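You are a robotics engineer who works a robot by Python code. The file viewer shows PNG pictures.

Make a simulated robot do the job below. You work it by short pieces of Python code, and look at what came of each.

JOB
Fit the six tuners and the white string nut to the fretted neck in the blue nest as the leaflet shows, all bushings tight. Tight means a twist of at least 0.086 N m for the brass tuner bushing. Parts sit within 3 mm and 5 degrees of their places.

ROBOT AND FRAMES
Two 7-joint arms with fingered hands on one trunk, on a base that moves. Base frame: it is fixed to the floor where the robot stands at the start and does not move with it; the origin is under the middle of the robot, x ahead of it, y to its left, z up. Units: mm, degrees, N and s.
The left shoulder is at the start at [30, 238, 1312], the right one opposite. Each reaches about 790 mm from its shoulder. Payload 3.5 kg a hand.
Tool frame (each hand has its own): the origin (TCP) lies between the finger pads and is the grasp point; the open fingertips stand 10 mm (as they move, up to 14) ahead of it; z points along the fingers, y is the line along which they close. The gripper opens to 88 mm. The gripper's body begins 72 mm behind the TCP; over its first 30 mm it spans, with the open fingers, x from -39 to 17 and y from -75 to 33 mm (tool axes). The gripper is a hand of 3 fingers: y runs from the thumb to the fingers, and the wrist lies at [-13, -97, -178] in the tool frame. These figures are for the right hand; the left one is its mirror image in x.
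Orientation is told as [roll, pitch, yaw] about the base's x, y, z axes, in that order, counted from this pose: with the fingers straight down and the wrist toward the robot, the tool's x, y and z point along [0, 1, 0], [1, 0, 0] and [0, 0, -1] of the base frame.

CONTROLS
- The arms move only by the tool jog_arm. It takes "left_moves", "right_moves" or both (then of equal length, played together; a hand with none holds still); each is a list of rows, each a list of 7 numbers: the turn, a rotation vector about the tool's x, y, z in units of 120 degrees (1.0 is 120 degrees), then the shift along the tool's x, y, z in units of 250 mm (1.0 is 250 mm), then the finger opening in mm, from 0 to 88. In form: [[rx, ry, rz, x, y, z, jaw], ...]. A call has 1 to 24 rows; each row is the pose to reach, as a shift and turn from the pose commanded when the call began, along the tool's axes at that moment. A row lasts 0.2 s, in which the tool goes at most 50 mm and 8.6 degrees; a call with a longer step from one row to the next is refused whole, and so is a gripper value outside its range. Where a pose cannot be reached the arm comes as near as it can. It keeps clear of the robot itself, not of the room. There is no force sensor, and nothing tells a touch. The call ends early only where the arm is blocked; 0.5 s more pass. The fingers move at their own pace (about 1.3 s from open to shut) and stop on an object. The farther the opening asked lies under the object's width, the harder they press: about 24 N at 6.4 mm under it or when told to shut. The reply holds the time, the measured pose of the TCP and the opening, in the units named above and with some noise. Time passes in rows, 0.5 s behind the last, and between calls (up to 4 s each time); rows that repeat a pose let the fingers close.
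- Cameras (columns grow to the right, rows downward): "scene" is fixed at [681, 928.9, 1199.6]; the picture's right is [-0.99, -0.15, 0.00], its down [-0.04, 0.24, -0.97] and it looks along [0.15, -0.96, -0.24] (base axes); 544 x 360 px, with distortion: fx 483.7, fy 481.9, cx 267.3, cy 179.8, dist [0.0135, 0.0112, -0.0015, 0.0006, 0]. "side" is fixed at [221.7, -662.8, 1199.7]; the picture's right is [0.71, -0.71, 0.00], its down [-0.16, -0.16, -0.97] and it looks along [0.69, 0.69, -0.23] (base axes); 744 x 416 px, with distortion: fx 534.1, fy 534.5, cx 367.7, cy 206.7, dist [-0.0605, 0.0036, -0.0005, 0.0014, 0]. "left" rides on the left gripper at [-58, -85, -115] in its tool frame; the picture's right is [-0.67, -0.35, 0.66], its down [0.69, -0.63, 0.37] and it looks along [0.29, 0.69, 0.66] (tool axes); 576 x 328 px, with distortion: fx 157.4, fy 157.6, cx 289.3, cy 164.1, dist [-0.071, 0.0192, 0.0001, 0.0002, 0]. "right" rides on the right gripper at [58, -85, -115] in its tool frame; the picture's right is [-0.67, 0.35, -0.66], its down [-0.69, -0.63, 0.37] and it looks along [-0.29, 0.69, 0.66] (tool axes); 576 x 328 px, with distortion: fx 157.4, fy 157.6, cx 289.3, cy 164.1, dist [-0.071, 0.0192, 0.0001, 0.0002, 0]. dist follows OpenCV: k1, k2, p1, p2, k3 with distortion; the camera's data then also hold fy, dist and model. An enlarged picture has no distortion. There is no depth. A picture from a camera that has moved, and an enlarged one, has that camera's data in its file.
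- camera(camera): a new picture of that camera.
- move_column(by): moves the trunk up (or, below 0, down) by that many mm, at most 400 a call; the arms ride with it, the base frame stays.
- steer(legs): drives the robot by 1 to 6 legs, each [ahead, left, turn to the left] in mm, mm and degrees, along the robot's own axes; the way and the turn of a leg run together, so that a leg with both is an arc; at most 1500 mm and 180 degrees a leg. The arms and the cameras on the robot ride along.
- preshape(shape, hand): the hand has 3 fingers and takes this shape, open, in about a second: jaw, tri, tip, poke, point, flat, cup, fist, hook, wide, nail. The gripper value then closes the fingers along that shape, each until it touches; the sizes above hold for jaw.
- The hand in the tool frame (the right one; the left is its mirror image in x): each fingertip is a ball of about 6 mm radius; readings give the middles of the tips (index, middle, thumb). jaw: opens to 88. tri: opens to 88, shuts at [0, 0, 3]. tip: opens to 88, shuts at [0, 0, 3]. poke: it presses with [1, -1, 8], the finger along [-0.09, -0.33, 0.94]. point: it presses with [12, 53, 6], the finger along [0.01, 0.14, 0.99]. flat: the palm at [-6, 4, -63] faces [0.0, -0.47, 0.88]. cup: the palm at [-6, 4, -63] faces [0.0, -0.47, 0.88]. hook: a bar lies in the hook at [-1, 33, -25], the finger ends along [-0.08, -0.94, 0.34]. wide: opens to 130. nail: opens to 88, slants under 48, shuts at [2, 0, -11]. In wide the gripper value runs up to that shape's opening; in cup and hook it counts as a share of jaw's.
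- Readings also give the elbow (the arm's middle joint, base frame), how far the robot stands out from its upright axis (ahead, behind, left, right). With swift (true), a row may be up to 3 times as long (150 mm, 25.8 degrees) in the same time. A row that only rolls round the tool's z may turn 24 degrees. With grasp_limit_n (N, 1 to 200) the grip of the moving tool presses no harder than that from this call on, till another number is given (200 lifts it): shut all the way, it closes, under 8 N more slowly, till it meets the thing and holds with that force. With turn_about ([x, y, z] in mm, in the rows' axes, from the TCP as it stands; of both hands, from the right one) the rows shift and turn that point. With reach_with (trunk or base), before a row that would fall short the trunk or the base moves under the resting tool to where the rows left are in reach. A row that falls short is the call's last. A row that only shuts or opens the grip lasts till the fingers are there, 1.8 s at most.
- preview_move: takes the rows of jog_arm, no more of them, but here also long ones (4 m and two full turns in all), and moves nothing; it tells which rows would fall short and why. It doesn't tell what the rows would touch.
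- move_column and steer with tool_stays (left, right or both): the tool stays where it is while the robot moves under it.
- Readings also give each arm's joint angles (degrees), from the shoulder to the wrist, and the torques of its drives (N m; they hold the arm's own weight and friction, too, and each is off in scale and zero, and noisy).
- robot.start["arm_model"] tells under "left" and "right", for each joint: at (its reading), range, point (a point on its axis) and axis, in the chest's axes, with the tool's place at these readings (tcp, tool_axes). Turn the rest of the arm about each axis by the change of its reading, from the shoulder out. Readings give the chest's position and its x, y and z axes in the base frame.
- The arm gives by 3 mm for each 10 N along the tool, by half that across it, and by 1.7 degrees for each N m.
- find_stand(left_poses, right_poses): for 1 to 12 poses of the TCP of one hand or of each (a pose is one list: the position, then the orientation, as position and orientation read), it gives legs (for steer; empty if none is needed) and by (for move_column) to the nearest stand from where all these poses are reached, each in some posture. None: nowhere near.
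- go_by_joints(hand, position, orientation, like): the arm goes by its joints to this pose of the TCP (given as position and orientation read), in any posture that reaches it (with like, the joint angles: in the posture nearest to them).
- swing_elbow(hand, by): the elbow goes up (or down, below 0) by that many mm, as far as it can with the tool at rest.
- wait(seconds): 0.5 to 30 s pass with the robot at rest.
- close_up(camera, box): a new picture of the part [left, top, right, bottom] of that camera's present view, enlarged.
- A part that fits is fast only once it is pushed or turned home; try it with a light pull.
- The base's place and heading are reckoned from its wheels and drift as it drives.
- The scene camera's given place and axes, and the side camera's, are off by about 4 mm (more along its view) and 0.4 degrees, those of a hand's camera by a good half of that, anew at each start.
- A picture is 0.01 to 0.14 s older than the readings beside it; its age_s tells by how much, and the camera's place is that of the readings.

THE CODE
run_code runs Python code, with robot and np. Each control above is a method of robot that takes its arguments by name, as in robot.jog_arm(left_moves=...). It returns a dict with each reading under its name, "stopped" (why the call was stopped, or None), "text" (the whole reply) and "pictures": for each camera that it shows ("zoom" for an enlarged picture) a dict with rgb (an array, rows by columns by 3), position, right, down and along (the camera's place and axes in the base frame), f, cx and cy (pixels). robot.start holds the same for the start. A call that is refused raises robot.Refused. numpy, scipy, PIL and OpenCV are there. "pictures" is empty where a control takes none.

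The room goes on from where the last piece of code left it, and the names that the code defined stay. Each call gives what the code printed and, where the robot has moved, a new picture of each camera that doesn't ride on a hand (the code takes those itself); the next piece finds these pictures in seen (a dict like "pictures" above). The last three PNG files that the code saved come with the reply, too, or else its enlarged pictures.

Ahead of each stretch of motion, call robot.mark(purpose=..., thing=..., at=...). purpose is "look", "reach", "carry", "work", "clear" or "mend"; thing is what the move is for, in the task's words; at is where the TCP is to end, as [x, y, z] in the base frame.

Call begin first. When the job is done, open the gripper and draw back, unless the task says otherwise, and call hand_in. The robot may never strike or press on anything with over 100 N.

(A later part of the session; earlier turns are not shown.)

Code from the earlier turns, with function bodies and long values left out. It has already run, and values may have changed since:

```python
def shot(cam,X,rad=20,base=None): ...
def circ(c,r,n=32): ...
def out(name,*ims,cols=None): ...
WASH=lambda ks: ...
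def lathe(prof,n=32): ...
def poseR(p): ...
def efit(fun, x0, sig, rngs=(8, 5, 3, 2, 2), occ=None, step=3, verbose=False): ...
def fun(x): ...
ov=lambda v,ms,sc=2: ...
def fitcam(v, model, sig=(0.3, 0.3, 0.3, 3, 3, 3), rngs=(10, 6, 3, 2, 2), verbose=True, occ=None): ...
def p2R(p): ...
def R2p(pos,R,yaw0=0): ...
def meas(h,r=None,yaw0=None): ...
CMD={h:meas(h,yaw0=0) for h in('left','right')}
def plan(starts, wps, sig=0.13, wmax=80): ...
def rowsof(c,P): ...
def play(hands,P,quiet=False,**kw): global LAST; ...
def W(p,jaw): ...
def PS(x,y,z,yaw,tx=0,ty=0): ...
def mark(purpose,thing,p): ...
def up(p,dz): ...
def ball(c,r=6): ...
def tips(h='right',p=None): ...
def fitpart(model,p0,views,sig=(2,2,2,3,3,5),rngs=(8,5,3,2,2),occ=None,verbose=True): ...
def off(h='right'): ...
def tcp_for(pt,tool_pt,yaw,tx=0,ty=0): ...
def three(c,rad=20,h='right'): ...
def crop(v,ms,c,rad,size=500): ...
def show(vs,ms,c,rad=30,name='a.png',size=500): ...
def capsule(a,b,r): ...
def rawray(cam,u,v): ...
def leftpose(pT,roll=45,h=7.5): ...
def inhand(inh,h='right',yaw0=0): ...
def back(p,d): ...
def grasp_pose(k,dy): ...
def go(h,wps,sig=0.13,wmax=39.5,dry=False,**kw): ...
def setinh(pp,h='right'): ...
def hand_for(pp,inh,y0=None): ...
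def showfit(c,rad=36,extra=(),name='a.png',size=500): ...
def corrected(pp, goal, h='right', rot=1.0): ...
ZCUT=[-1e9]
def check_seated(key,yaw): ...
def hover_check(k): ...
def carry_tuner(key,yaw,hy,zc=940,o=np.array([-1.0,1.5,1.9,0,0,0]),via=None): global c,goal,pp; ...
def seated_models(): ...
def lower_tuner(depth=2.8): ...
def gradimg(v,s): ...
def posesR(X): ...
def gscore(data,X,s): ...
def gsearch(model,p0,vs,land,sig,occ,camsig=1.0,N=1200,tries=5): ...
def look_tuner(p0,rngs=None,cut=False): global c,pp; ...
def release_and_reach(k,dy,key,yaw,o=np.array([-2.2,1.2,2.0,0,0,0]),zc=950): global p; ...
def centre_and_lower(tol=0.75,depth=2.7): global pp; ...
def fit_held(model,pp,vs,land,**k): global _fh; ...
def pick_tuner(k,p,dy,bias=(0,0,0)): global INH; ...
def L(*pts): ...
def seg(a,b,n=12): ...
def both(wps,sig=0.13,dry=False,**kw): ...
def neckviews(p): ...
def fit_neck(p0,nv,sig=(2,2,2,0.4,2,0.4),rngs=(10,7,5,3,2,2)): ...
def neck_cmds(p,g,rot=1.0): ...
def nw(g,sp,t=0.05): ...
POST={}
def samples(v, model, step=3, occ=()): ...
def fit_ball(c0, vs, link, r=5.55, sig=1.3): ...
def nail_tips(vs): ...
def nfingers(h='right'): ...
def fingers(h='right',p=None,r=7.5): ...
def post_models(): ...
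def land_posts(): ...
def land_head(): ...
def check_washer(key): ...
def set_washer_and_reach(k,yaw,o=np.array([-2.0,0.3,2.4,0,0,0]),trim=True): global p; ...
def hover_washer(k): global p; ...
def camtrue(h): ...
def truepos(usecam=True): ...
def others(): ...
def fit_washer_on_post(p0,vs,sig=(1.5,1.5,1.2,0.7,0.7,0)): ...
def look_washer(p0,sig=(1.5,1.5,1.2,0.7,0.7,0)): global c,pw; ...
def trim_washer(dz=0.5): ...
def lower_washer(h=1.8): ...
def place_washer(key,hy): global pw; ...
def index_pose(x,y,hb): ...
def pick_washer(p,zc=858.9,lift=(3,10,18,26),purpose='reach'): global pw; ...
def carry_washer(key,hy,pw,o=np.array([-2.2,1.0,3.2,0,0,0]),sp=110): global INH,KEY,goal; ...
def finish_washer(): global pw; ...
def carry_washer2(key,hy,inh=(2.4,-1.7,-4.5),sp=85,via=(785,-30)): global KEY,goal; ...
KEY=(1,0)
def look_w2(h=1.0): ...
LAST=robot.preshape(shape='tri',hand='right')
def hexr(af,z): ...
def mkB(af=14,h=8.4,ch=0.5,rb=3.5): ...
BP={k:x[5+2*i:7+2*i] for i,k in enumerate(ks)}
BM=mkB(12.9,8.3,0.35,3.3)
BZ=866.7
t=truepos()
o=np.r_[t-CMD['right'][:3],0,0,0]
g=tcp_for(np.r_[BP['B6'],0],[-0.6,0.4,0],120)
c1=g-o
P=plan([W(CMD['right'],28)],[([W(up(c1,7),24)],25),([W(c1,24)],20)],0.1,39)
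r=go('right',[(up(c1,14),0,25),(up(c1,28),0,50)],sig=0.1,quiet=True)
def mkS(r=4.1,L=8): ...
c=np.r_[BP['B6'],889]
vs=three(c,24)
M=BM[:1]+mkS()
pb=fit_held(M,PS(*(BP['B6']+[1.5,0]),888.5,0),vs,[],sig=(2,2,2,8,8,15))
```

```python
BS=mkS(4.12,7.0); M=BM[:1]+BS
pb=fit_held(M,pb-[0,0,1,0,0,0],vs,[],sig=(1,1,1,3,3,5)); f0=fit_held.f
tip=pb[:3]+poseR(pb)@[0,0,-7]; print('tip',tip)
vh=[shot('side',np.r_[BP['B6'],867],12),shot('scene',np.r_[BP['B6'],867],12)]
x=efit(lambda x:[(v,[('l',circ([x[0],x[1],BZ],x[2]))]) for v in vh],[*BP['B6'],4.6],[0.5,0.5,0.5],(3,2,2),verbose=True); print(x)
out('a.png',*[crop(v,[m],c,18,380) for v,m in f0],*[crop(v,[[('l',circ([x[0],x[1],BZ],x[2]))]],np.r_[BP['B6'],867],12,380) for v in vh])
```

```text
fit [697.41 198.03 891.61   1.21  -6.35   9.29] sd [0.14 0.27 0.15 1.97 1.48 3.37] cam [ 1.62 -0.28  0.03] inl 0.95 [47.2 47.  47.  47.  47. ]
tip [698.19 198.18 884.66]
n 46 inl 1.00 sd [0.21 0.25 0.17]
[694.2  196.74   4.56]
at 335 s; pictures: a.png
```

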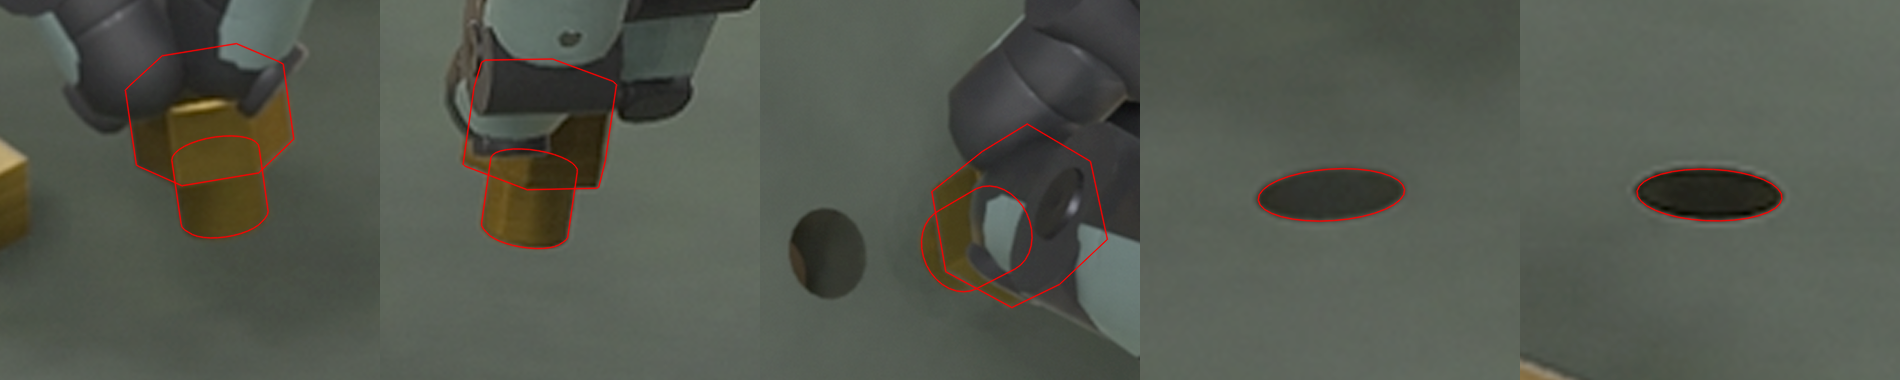

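```python
goal=PS(694.2,196.75,BZ,pb[5]); pq=pb.copy(); pq[3:5]*=0.85
c1=corrected(pq,up(goal,9)); print(c1); mark('mend','bushing',up(c1,-6))
go('right',[(c1,0,20)],sig=0.12)
def look_b(p0,sig=(1,1,1,3,3,5),land=[],name='a.png',extra=[]):
    global vs
    c=p0[:3]+[0,0,0]; vs=three(c,22)
    q=fit_held(M,p0,vs,land,sig=sig); tip=q[:3]+poseR(q)@[0,0,-7]; print('tip-goal',tip-goal[:3],LAST['right_opening'],LAST['right_fingertips'])
    out(name,*[crop(v,[m]+extra,c,16,500) for v,m in fit_held.f]); return q,tip
HOLE=[('l',circ([694.2,196.75,BZ],4.56))]
pb,tip=look_b(up(goal,9),land=HOLE,extra=[HOLE])
```

```text
[693.74 192.7  886.32  -1.03   5.4  120.  ]
t 336.7 right cmd [693.74 192.7  886.32  -1.03   5.4  120.  ] meas-cmd [-1.51  0.54  2.28 -0.04 -0.49 -0.34] open 2.8 elbow [ 754.    7. 1330.] q [  94.   25. -141.  101.   20.   24.   31.]
fit [693.57 195.92 874.69  -1.14  -0.68  11.58] sd [0.13 0.23 0.17 2.3  1.5  3.71] cam [2.5  0.62 0.26] inl 0.80 [42.2 42.1 41.8 40.6 38.8]
tip-goal [-0.54 -0.97  0.99] 2.8 [[4.8, 1.6, 2.0], [-9.6, 9.1, 3.1], [-1.0, -4.5, 0.5]]
at 337 s; pictures: scene, side, a.png
```

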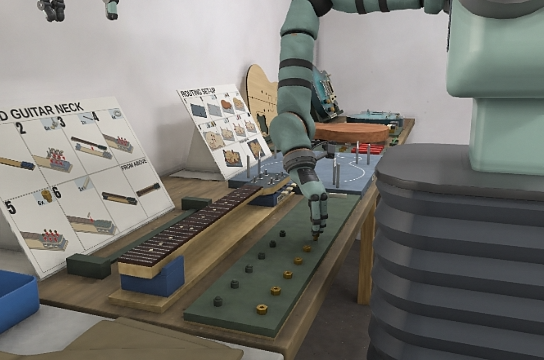

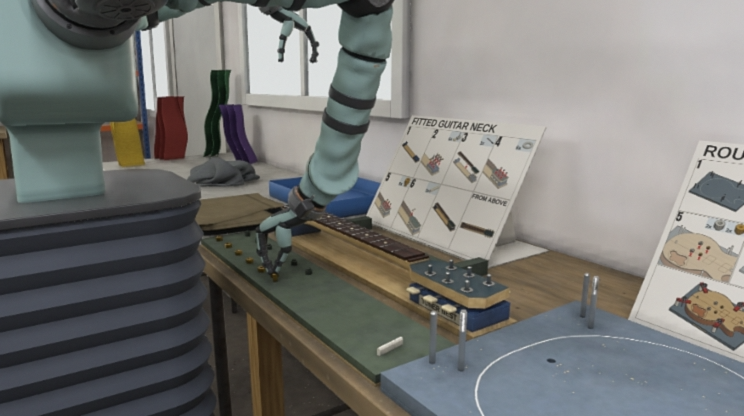

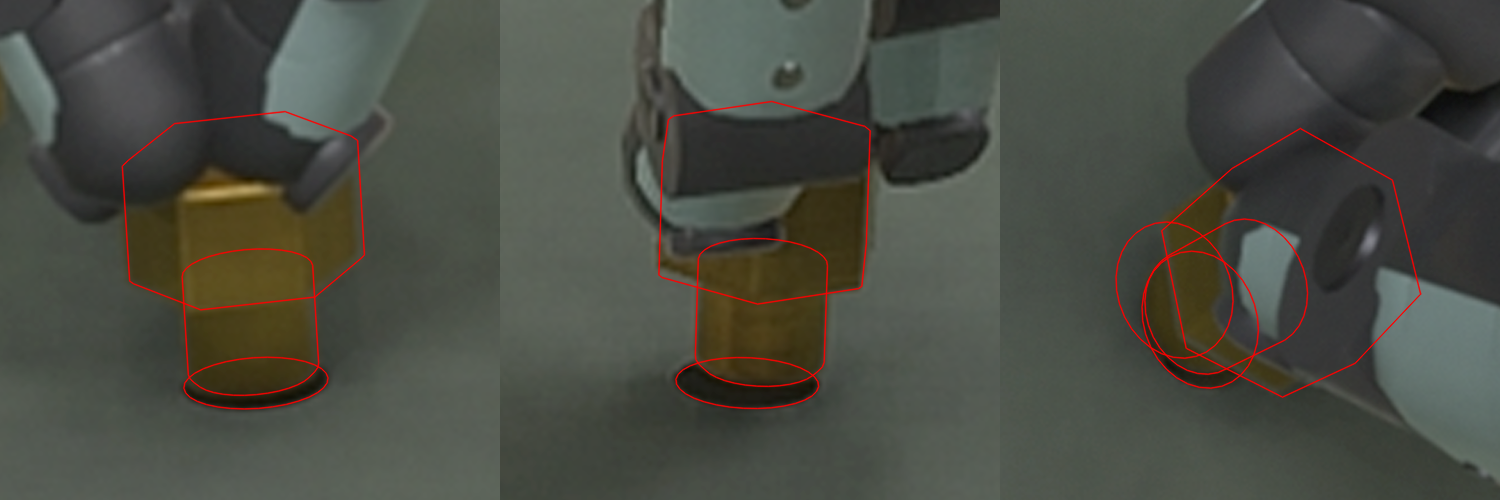

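```python
c1=CMD['right'].copy(); c1[:2]+=[0.7,1.0]
go('right',[(c1,0,5,0.3),(up(c1,-5.5),0,12)],sig=0.08)
pb,tip=look_b(up(PS(*goal[:3],11),2.8),land=[],extra=[HOLE])
```

```text
t 338.0 right cmd [694.44 193.7  880.82  -1.03   5.4  120.  ] meas-cmd [-1.42  0.71  6.58  0.26 -0.2  -0.32] open 2.8 elbow [ 753.   10. 1327.] q [  94.   25. -141.  100.   19.   25.   31.]
fit [694.43 197.77 873.6   -1.53  -0.16  13.45] sd [0.14 0.28 0.16 2.36 1.53 3.72] cam [0.87 0.44 0.22] inl 0.79 [38.4 38.  37.7 36.9 31. ]
tip-goal [ 0.25  0.84 -0.1 ] 2.8 [[4.6, 1.2, 2.8], [-8.8, 8.1, 2.8], [-1.5, -5.1, 0.7]]
at 338 s; pictures: scene, side, a.png
```

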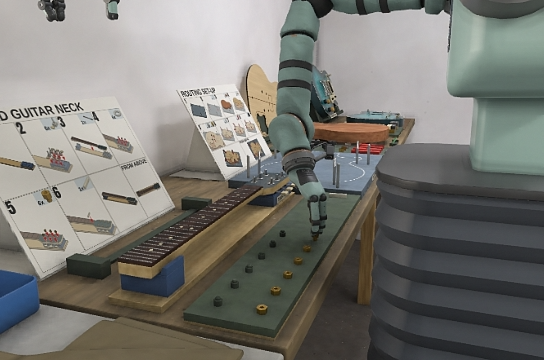

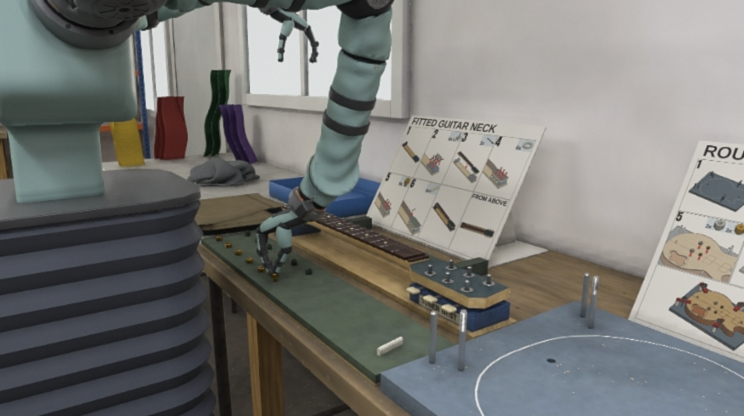

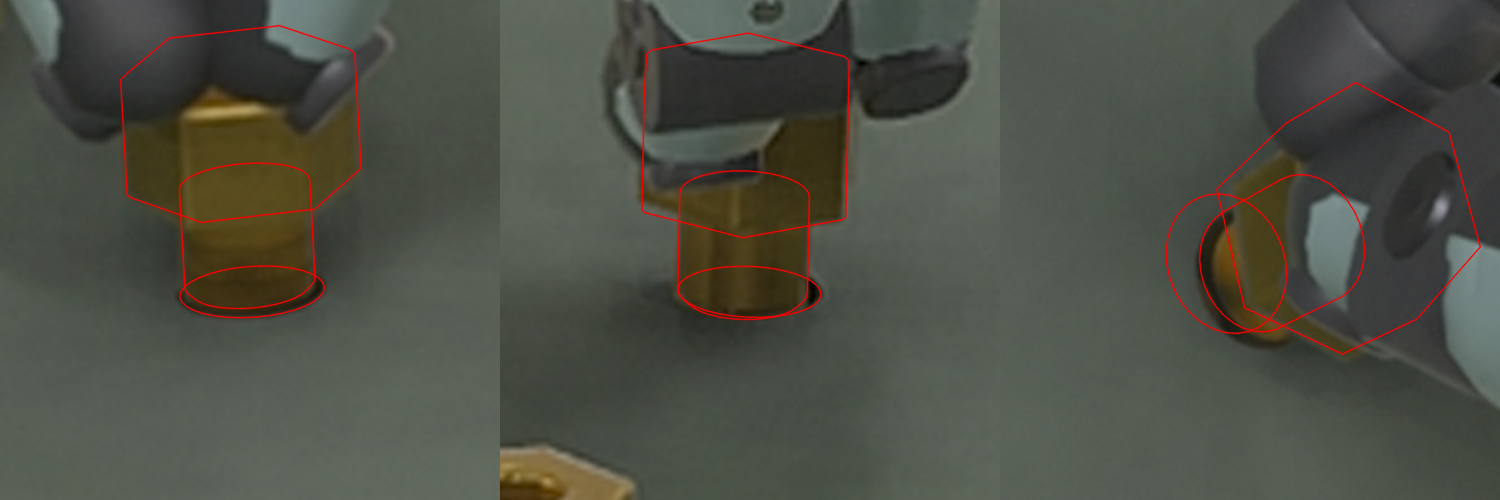

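```python
c1=up(CMD['right'],2.8); c2=c1.copy(); c2[:2]+=[-0.45,-1.5]
go('right',[(c1,0,12),(c2,0,3)],sig=0.08)
pb,tip=look_b(up(PS(*goal[:3],13),5.8),land=[],extra=[HOLE])
```

```text
t 339.1 right cmd [693.99 192.2  883.62  -1.03   5.4  120.  ] meas-cmd [-1.19  1.76  3.88  0.25 -0.2  -0.22] open 2.8 elbow [ 754.   10. 1328.] q [  94.   25. -141.  100.   19.   24.   31.]
fit [694.45 197.48 873.49  -0.31  -0.19  12.41] sd [0.14 0.3  0.18 2.31 1.5  3.38] cam [1.32 0.05 0.13] inl 0.70 [47.6 47.6 47.5 47.4 46.9]
tip-goal [ 0.27  0.69 -0.21] 2.8 [[5.2, 1.5, 1.8], [-8.8, 8.1, 2.8], [-1.5, -3.9, 0.7]]
at 339 s; pictures: scene, side, a.png
```

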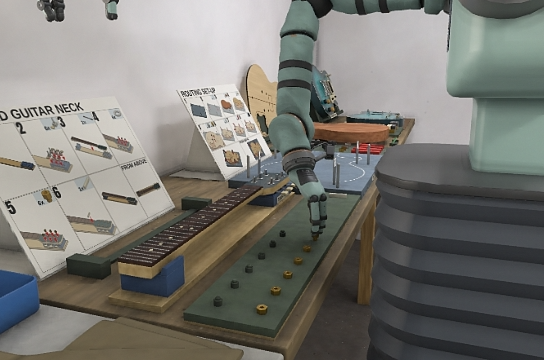

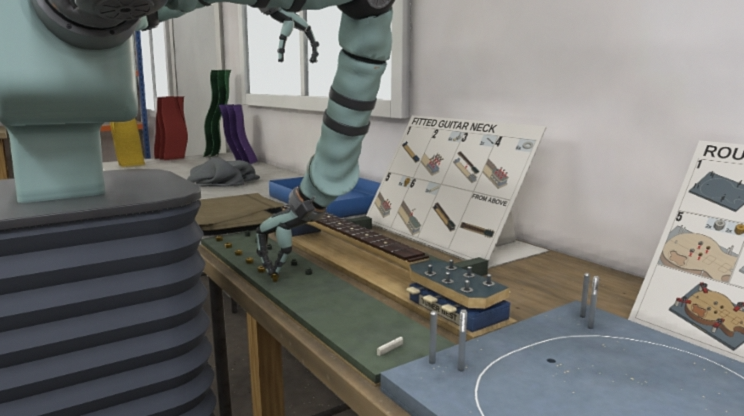

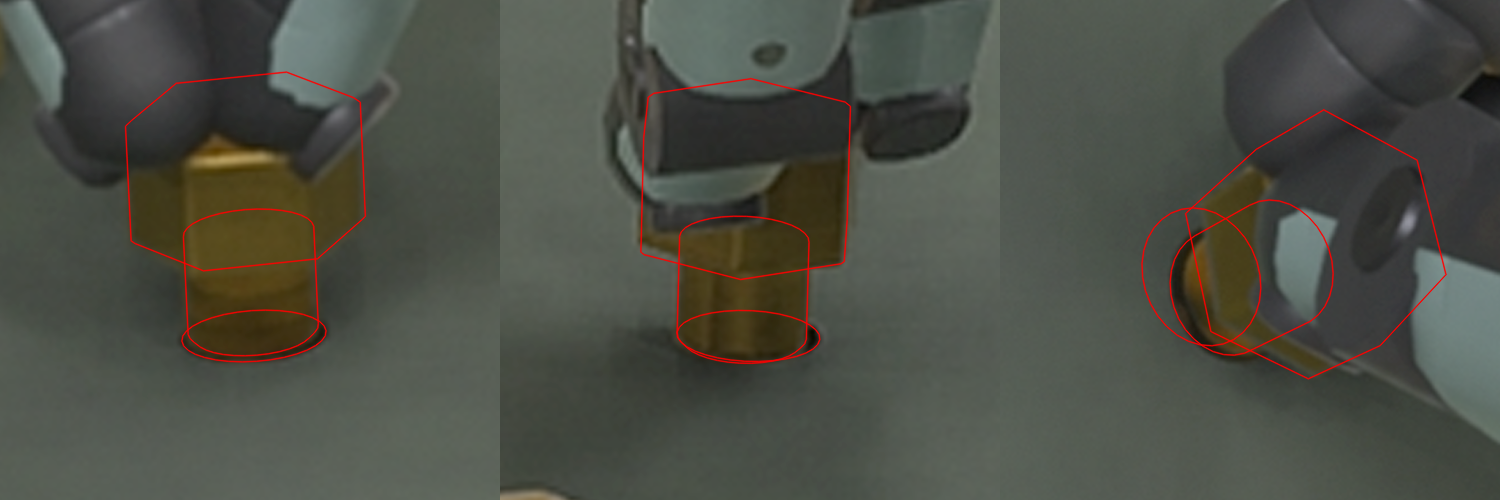

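```python
c1=up(CMD['right'],0.7); c1[:2]+=[-0.5,-0.8]
go('right',[(c1,0,3)],sig=0.08)
pb,tip=look_b(up(PS(*goal[:3],13),6.3),land=[],extra=[HOLE])
```

```text
t 339.9 right cmd [693.49 191.4  884.32  -1.03   5.4  120.  ] meas-cmd [-0.99  1.49  2.78  0.25 -0.2  -0.22] open 2.5 elbow [ 753.    8. 1328.] q [  94.   25. -141.  101.   19.   24.   31.]
fit [694.3  196.51 873.3   -1.16  -0.11  12.25] sd [0.14 0.28 0.15 1.78 1.4  2.94] cam [ 0.49 -0.64 -0.43] inl 0.84 [45.3 45.2 45.2 45.2 45.2]
tip-goal [ 0.11 -0.38 -0.4 ] 2.5 [[5.2, 1.5, 1.8], [-8.8, 8.1, 2.8], [-1.5, -3.9, 0.7]]
at 340 s; pictures: scene, side, a.png
```

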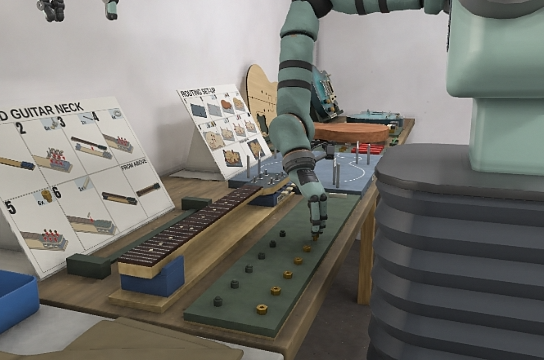

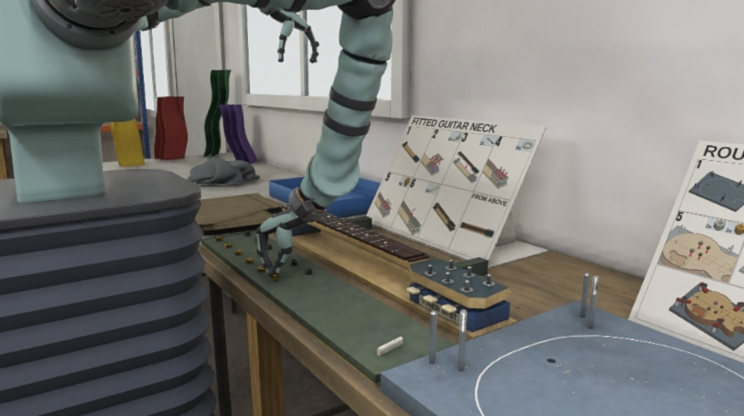

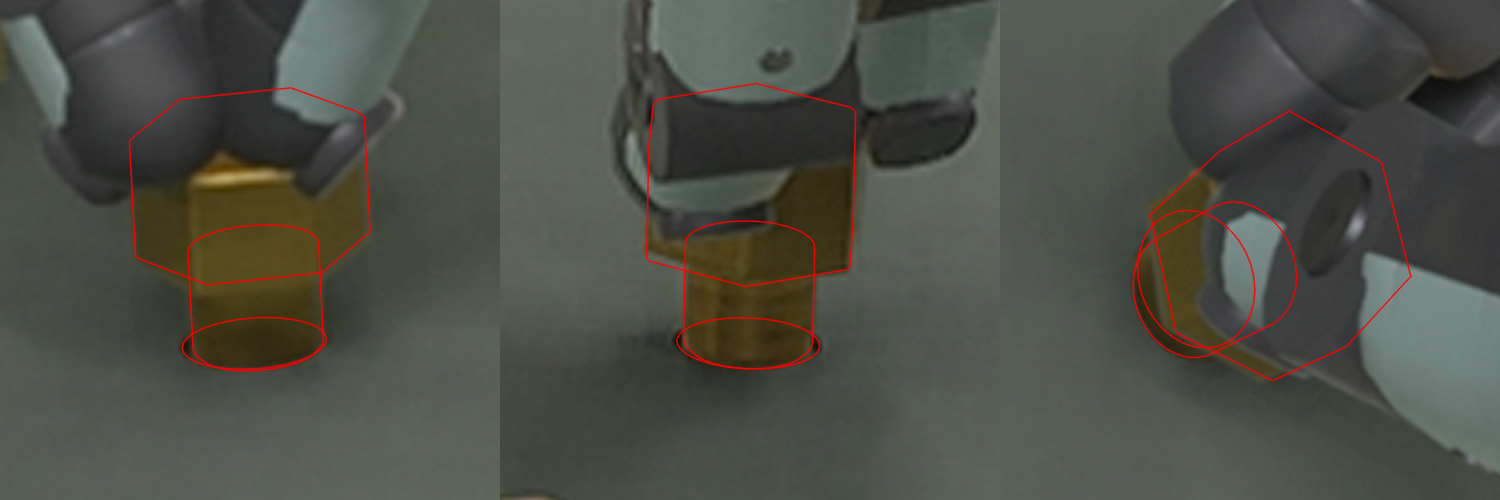

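```python
c1=up(CMD['right'],-5.6); c1[:2]+=[0.1,0.2]
go('right',[(c1,0,12)],sig=0.08)
ZCUT[0]=BZ+0.3
pb,tip=look_b(up(PS(*goal[:3],13),1.2),land=[],extra=[HOLE]); ZCUT[0]=-1e9
```

```text
t 341.0 right cmd [693.59 191.6  878.72  -1.03   5.4  120.  ] meas-cmd [-1.32  0.93  2.88  0.25 -0.2  -0.22] open 2.5 elbow [ 755.   10. 1320.] q [  93.   25. -141.  100.   19.   24.   30.]
fit [693.93 196.66 867.65   0.13  -0.81  12.21] sd [0.25 0.53 0.3  2.76 2.31 3.54] cam [-0.01  0.02  0.01] inl 0.74 [10.3 10.3 10.3 10.3 10.3]
tip-goal [-0.17 -0.07 -6.05] 2.5 [[5.2, 1.5, 1.8], [-10.4, 8.7, 2.7], [-2.1, -3.9, 1.6]]
at 341 s; pictures: scene, side, a.png
```

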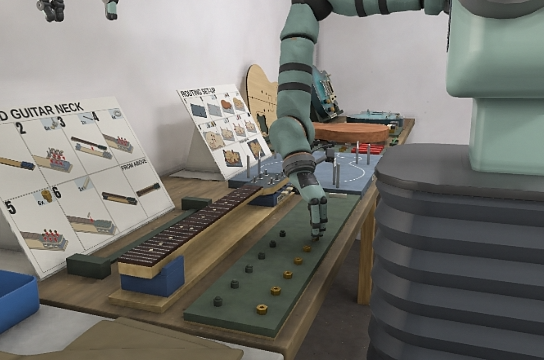

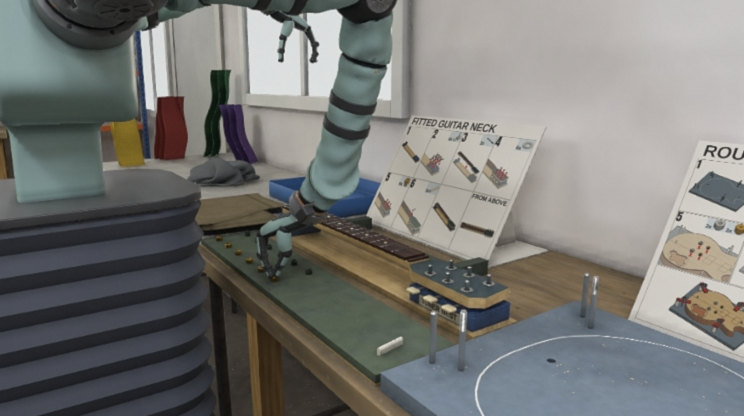

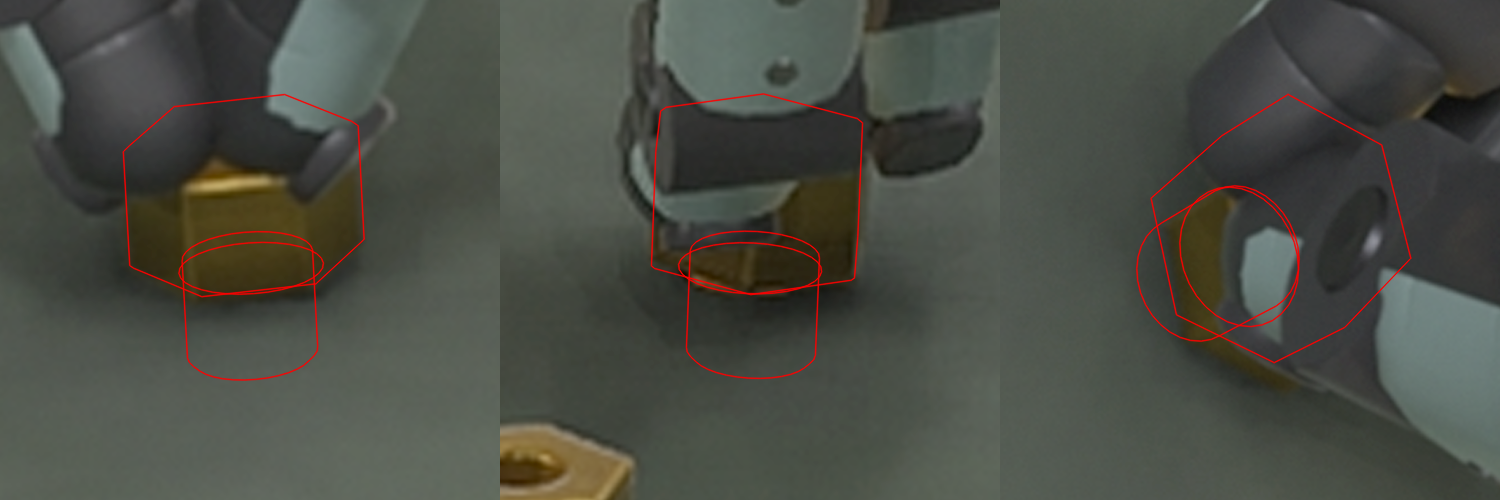

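```python
c0=CMD['right'].copy(); play(['right'],np.array([W(c0,24)]),quiet=True)
yw=120+10
g=tcp_for(np.r_[BP['B6'],0],[-0.6,0.2,0],yw); g[2]=878.2; o=np.array([-1.6,1.7,2.7,0,0,0]); c1=g-o; mark('mend','bushing',g)
print(go('right',[(c1,24,10)],dry=True))
go('right',[(c1,24,10)],sig=0.1); print(LAST['right_fingertips'])
c=np.r_[BP['B6'],872]; vs=three(c,26)
pb=fit_held(BM,PS(*BP['B6'],BZ,12),vs,[],sig=(0.4,0.4,0.05,0,0,6)); t=truepos(); print(t-CMD['right'][:3]); showfit(c,26,extra=[tips()],size=600)
```

```text
every row is in reach
right fingertips at the last pose, as now bent (base frame): [[706.0, 74.0, 874.0], [718.0, 80.0, 875.0], [730.0, 44.0, 876.0]]
t 343.4 right cmd [695.41 194.49 875.5    0.     0.   130.  ] meas-cmd [-2.03  0.71  2.4   0.01  0.14 -0.2 ] open 23.9 elbow [ 752.   22. 1323.] q [  94.   22. -141.   99.   14.   24.   26.]
[[7.0, 18.0, 3.8], [-7.3, 17.5, 3.3], [0.1, -18.8, 2.8]]
fit [694.15 196.44 866.68   0.    -0.     7.32] sd [0.13 0.19 0.05 0.   0.   0.91] cam [ 1.32 -0.26  0.11] inl 0.85 [196.3 196.3 196.2 196.1 196.1]
true-cmd by reading [-2.68  1.43  2.1 ] by camera [-2.91  3.    1.23]
[-2.74  2.29  2.38]
at 343 s; pictures: scene, side, a.png
```

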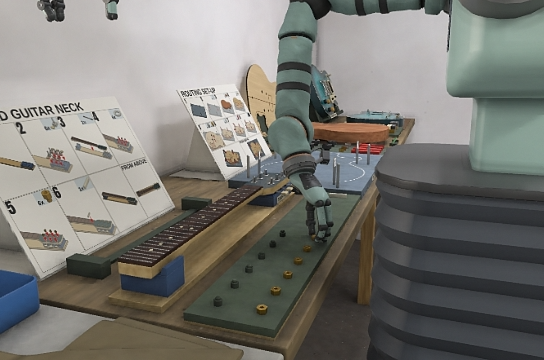

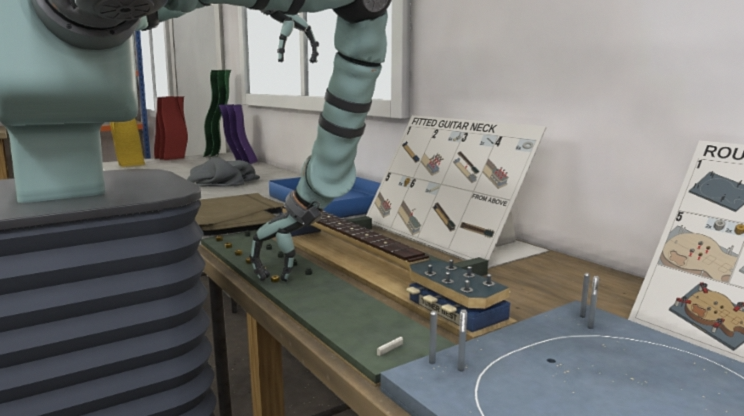

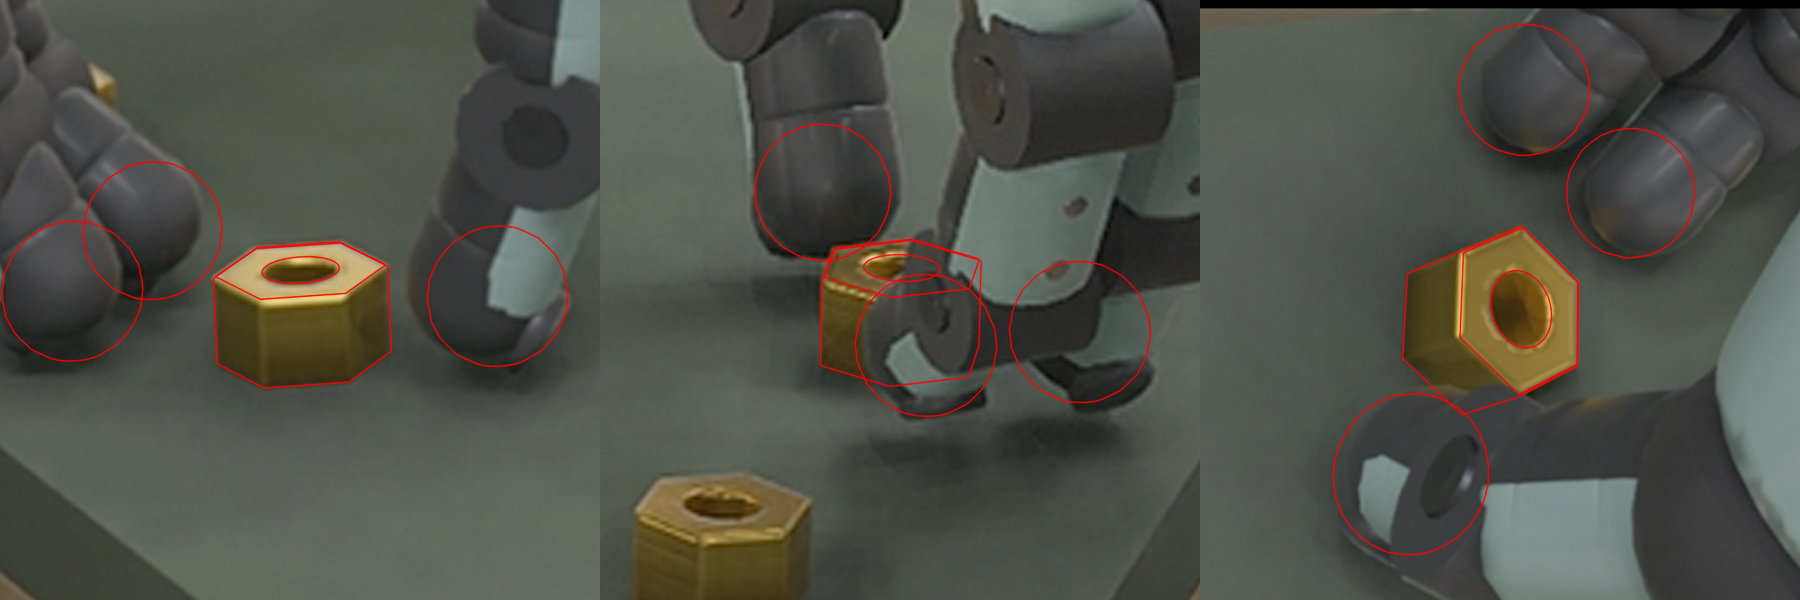

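```python
o=np.r_[t-CMD['right'][:3],0,0,0]
g=tcp_for(np.r_[pb[:2],0],[-0.2,0.6,0],127.5); g[2]=875.7; c1=g-o; print(c1-CMD['right'])
P=plan([W(CMD['right'],24)],[([W(c1,24)],10,0.2)],0.08,39)
r=play(['right'],np.vstack([P,W(c1,0)]),grasp_limit_n=7,quiet=True); print(r['right_opening'],r['right_fingertips'],off())
c=np.r_[BP['B6'],872]; vs=three(c,26); out('b.png',*[crop(v,[],c,20,600) for v in vs])
```

```text
[ 1.68 -0.94 -2.18  0.    0.   -2.5 ]
9.8 [[6.5, 9.9, 2.6], [-7.2, 10.9, 3.0], [0.3, -13.1, 2.9]] [-1.08 -0.9   2.18  0.    0.   -0.2 ]
at 345 s; pictures: scene, side, b.png
```

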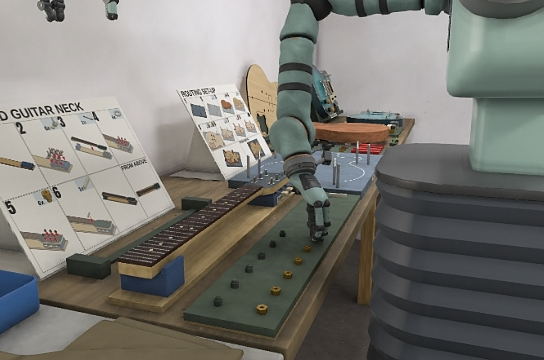

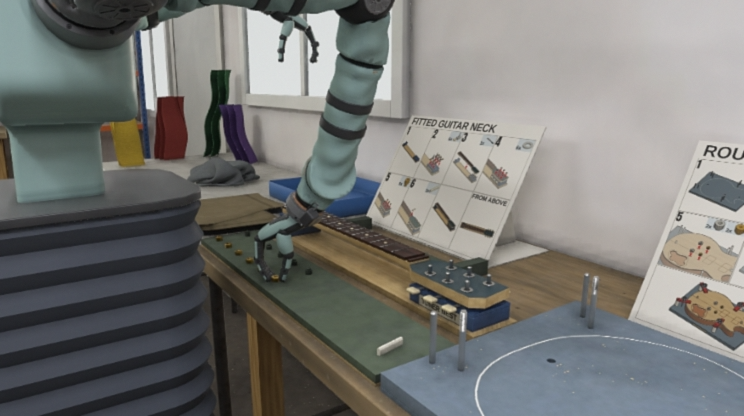

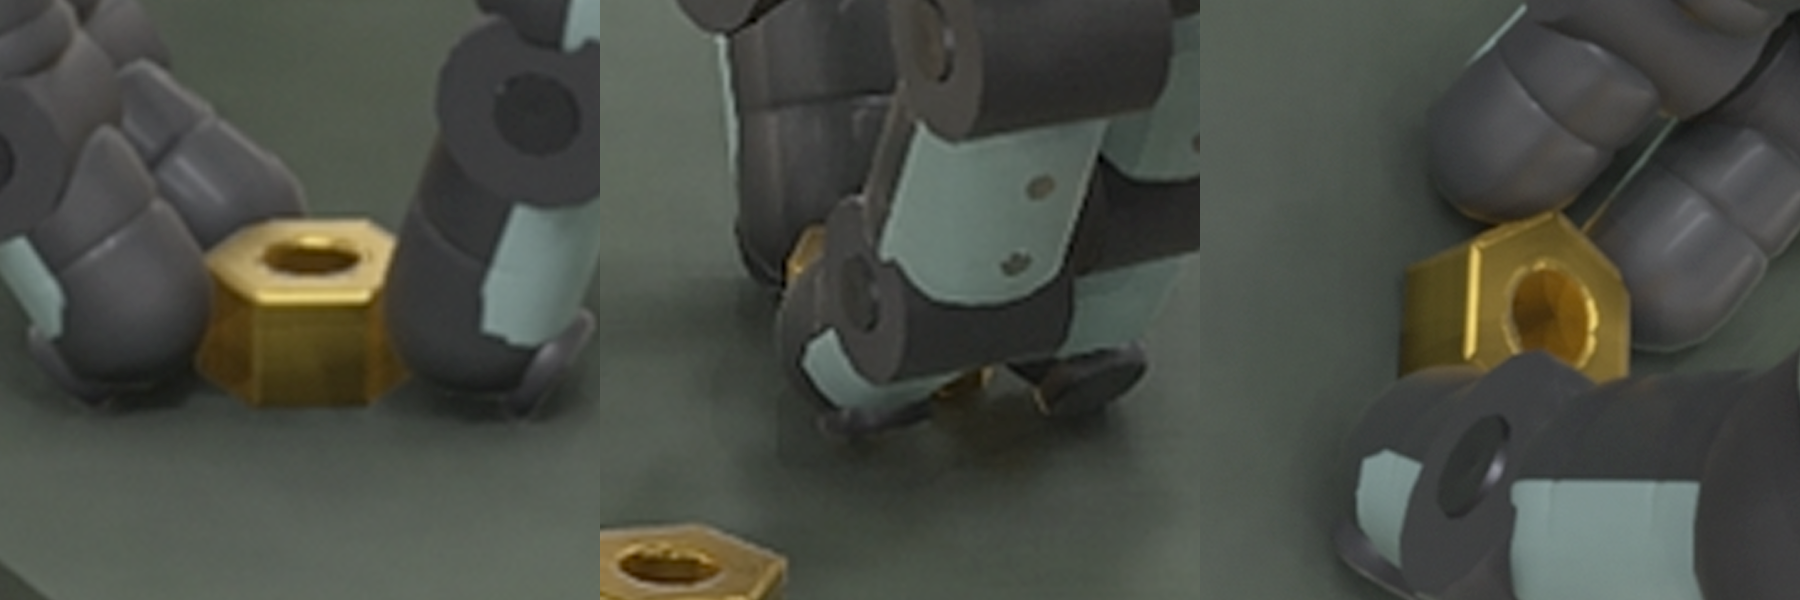

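```python
c1=CMD['right'].copy(); mark('carry','bushing',up(g,28))
r=go('right',[(up(c1,10),0,20),(up(c1,28),0,50)],sig=0.1,quiet=True); print(r['right_opening'],r['right_fingertips'],off())
M=BM+BS; goal=PS(*BP['B6'],BZ,7)
pb,tip=look_b(up(goal,27.5),sig=(1.2,1.2,1.5,4,4,8)); t=truepos(); print('in hand',p2R(CMD['right']).T@(pb[:3]-t))
```

```text
4.6 [[6.9, 6.8, 3.7], [-7.5, 9.6, 4.2], [-0.1, -11.5, 3.2]] [-0.4   0.36  3.78  0.06 -0.08 -0.1 ]
fit [695.01 196.44 894.57  -0.38  -0.64  -2.86] sd [0.22 0.33 0.16 1.22 1.85 4.07] cam [ 0.88 -0.16 -0.38] inl 0.76 [34.8 34.7 34.6 34.5 34.1]
tip-goal [ 0.95 -0.34 20.87] 4.6 [[6.9, 6.8, 3.7], [-7.5, 9.6, 4.2], [-0.1, -11.5, 3.2]]
true-cmd by reading [-1.05  1.09  3.48] by camera [-2.85  2.12  3.29]
in hand [-0.86  0.81 10.02]
at 346 s; pictures: scene, side, a.png
```

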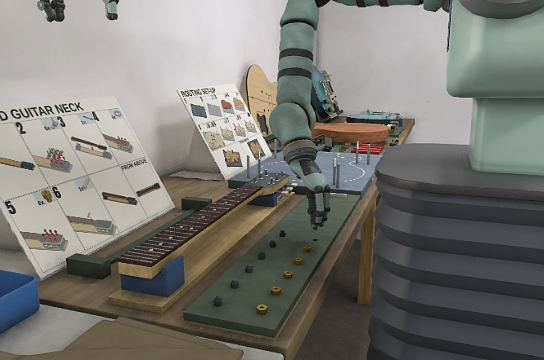

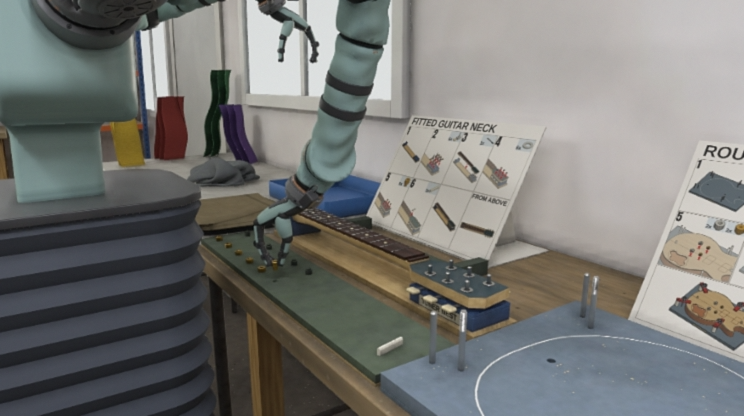

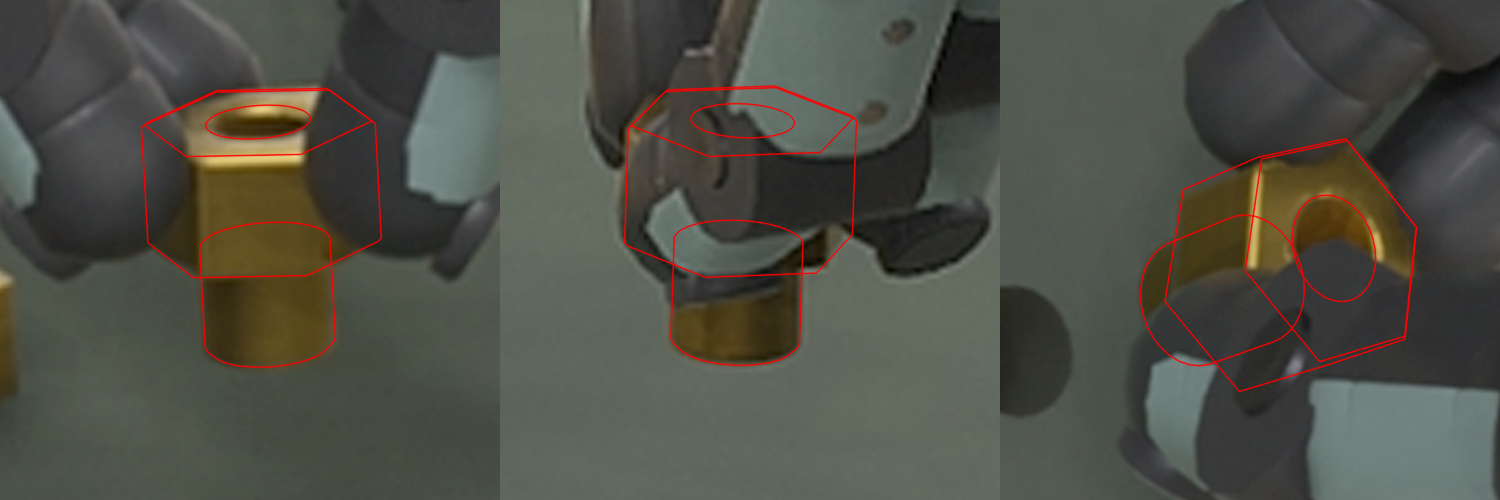

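```python
for k in [(0,0),(1,2)]:
    Q=[W(PS(POST[k][0]+2,POST[k][1]-1,945,125),0)]+[W(PS(POST[k][0]+2,POST[k][1]-1,922,y),0) for y in np.linspace(125,-45,12)]
    print(k,robot.preview_move(right_moves=rowsof(CMD['right'],np.array(Q)))['text'])
print(LAST["right joints allow a turn about the tool's z of"] if "right joints allow a turn about the tool's z of" in LAST else None)
print(robot.start['arm_model']['right'])
```

```text
(0, 0) every row is in reach
right fingertips at the last pose, as now bent (base frame): [[850.0, -182.0, 920.0], [840.0, -193.0, 920.0], [834.0, -171.0, 921.0]]
(1, 2) right hand would fall short: row 2 (row 2: the arm is stretched; short by 7.0 mm and 0.0 degrees; another posture of the arm reaches the last pose; with reach_with the robot looks for a place from which the rows are in reach)
right fingertips at the last pose, as now bent (base frame): [[877.0, -270.0, 920.0], [867.0, -280.0, 920.0], [861.0, -259.0, 921.0]]
[180.0, -90.0]
{'at': [44.27, 33.54, -7.04, 110.7, 86.44, -140.44, 83.21], 'range': [[-66.0, 170.0], [-23.0, 147.0], [-147.0, 147.0], [2.0, 144.0], [-164.0, 164.0], [-164.0, 164.0], [-172.0, 172.0]], 'point': [[36.7, -172.5, 1.2], [50.5, -238.2, 6.7], [111.2, -280.9, -44.9], [273.8, -371.4, -147.9], [340.5, -339.2, -86.9], [427.7, -250.4, 62.4], [461.7, -250.4, 19.1]], 'axis': [[-0.0008, -0.9552, 0.2959], [-0.7144, -0.2065, -0.6686], [0.6712, -0.4722, -0.5714], [-0.1086, -0.8251, 0.5544], [0.4487, 0.457, 0.768], [0.9852, -0.1029, 0.1369], [0.617, -0.0006, -0.787]], 'slides': [False, False, False, False, False, False, False], 'tcp': [528.0, -237.8, -113.5], 'tool_axes': [[0.0006, 1.0, -0.0003], [0.9998, -0.0006, 0.0191], [0.0191, -0.0003, -0.9998]], 'A': array([[-0.  , -0.96,  0.3 ],
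       [-0.71, -0.21, -0.67],
       [ 0.67, -0.47, -0.57],
       [-0.11, -0.83,  0.55],
       [ 0.45,  0.46,  0.77],
       [ 0.99, -0.1 ,  0.14],
       [ 0.62, -0.  , -0.79]]), 'P': array([[  36.7, -172.5,    1.2],
       [  50.5, -238.2,    6.7],
       [ 111.2, -280.9,  -44.9],
       [ 273.8, -371.4, -147.9],
       [ 340.5, -339.2,  -86.9],
       [ 427.7, -250.4,   62.4],
       [ 461.7, -250.4,   19.1]])}
at 346 s; pictures: scene, side
```

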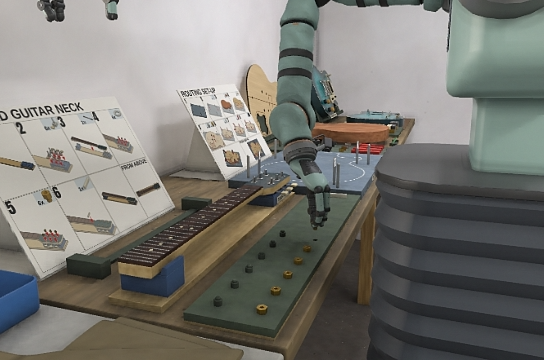

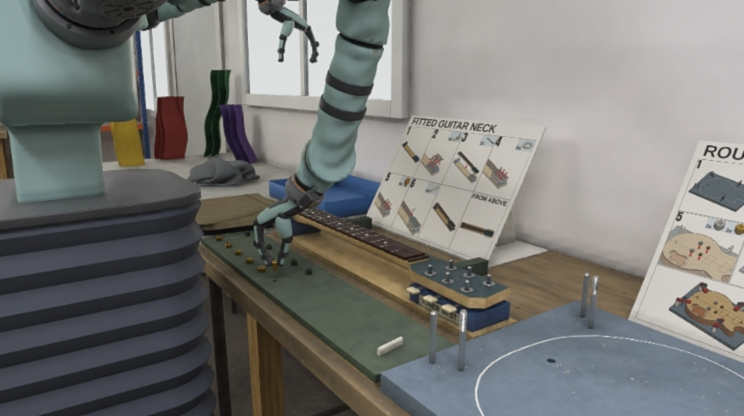

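```python
def look_bp(h,yaw,sig=(1.5,1.5,1.2,2,2,5),name='a.png'):
    # bushing over/on the post KEY, hex bottom h above the washer
    global vs
    p0=PS(*POST[KEY][:2],913.3+h,yaw); c=p0[:3]+[0,0,-1]; vs=three(c,24); ZCUT[0]=913.6
    q=fit_held(M,p0,vs,land_head(),sig=sig,other=others()); ZCUT[0]=-1e9
    tip=q[:3]+poseR(q)@[0,0,-7]; print('tip-post',tip[:2]-POST[KEY][:2],'gap over washer %.2f'%(q[2]-913.3),LAST['right_opening'],LAST['right_fingertips'],off())
    out(name,*[crop(v,[m],c,18,560) for v,m in fit_held.f]); return q,tip
def carry_b(key,hy,pb,ih,sp=160):
    global KEY
    KEY=key; o=np.array([-2.0,1.6,2.8,0,0,0]); c0=CMD['right'].copy()
    hg=tcp_for([*POST[key][:2],936.5],ih,hy); mark('carry','bushing',up(hg,-16))
    b=up(hg-o,7); m=c0*0.5+b*0.5; m[2]=b[2]+2
    r=go('right',[(m,0,sp),(b,0,sp),(hg-o,0,25)],sig=0.2,quiet=True); print(r['right_opening'],r['right_fingertips'],off())
    return look_bp(23.2,pb[5]+hy-c0[5])
pb,tip=carry_b((0,0),120,pb,(-0.7,0.8,10))
```

```text
4.9 [[6.8, 7.2, 3.0], [-7.5, 9.6, 4.2], [1.9, -10.9, 2.7]] [-2.92 -1.69  2.8   0.04  0.14  0.1 ]
fit [857.53 -19.66 936.32  -1.06   0.21 -12.82] sd [0.26 0.32 0.2  1.28 1.37 3.59] cam [ 0.53 -0.25 -0.35] inl 0.67 [73.4 73.3 73.3 72.9 72.3]
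tip-post [-0.15 -1.55] gap over washer 23.02 4.9 [[6.8, 7.2, 3.0], [-7.5, 9.6, 4.2], [1.9, -10.9, 2.7]] [-2.92 -1.69  2.8   0.04  0.14  0.1 ]
at 350 s; pictures: scene, side, a.png
```

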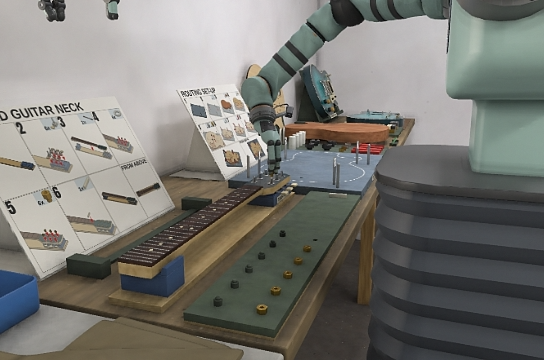

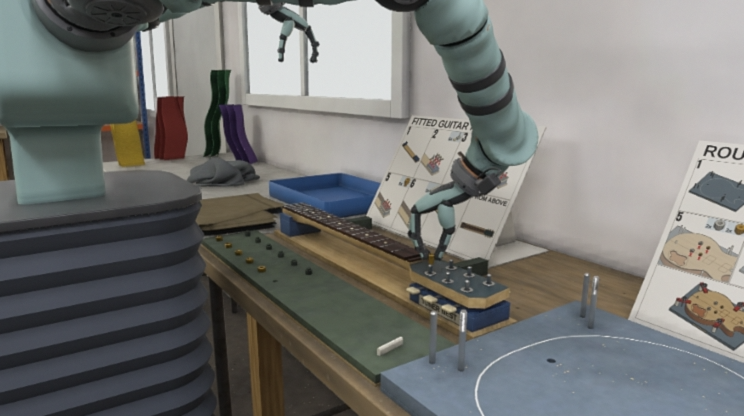

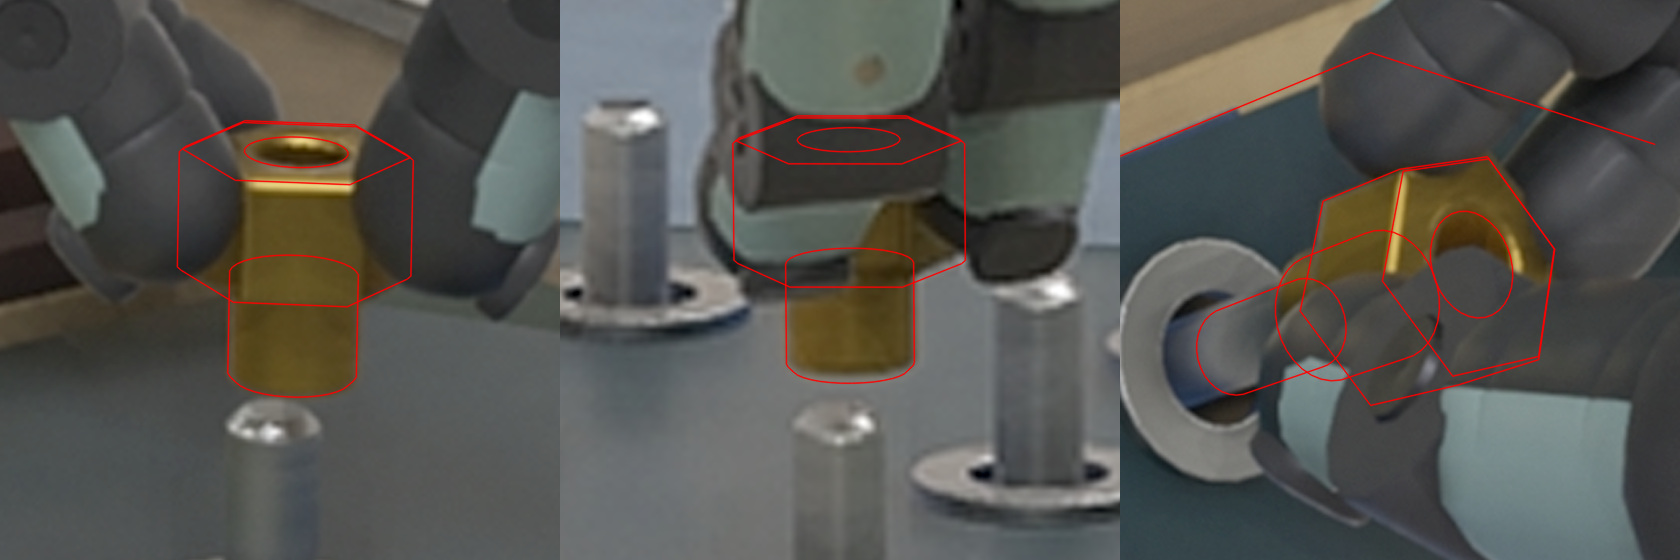

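```python
c1=CMD['right'].copy(); c1[:2]-=0.95*(tip[:2]-POST[KEY][:2])
go('right',[(up(c1,-0.8),0,8,0.25),(up(c1,-6),0,15)],sig=0.08,quiet=True)
pb,tip=look_bp(17.2,pb[5],sig=(0.7,0.7,1.5,2,2,4))
```

```text
fit [857.96 -18.17 931.22  -1.38  -0.43 -12.65] sd [0.27 0.31 0.18 1.42 1.66 3.3 ] cam [ 1.56 -0.54 -0.6 ] inl 0.73 [78.6 78.4 78.4 78.3 77.8]
tip-post [ 0.36 -0.1 ] gap over washer 17.92 4.9 [[6.8, 7.2, 3.0], [-7.5, 9.6, 4.2], [1.9, -10.9, 2.7]] [-2.25 -2.09  2.7   0.04  0.14  0.1 ]
at 351 s; pictures: scene, side, a.png
```

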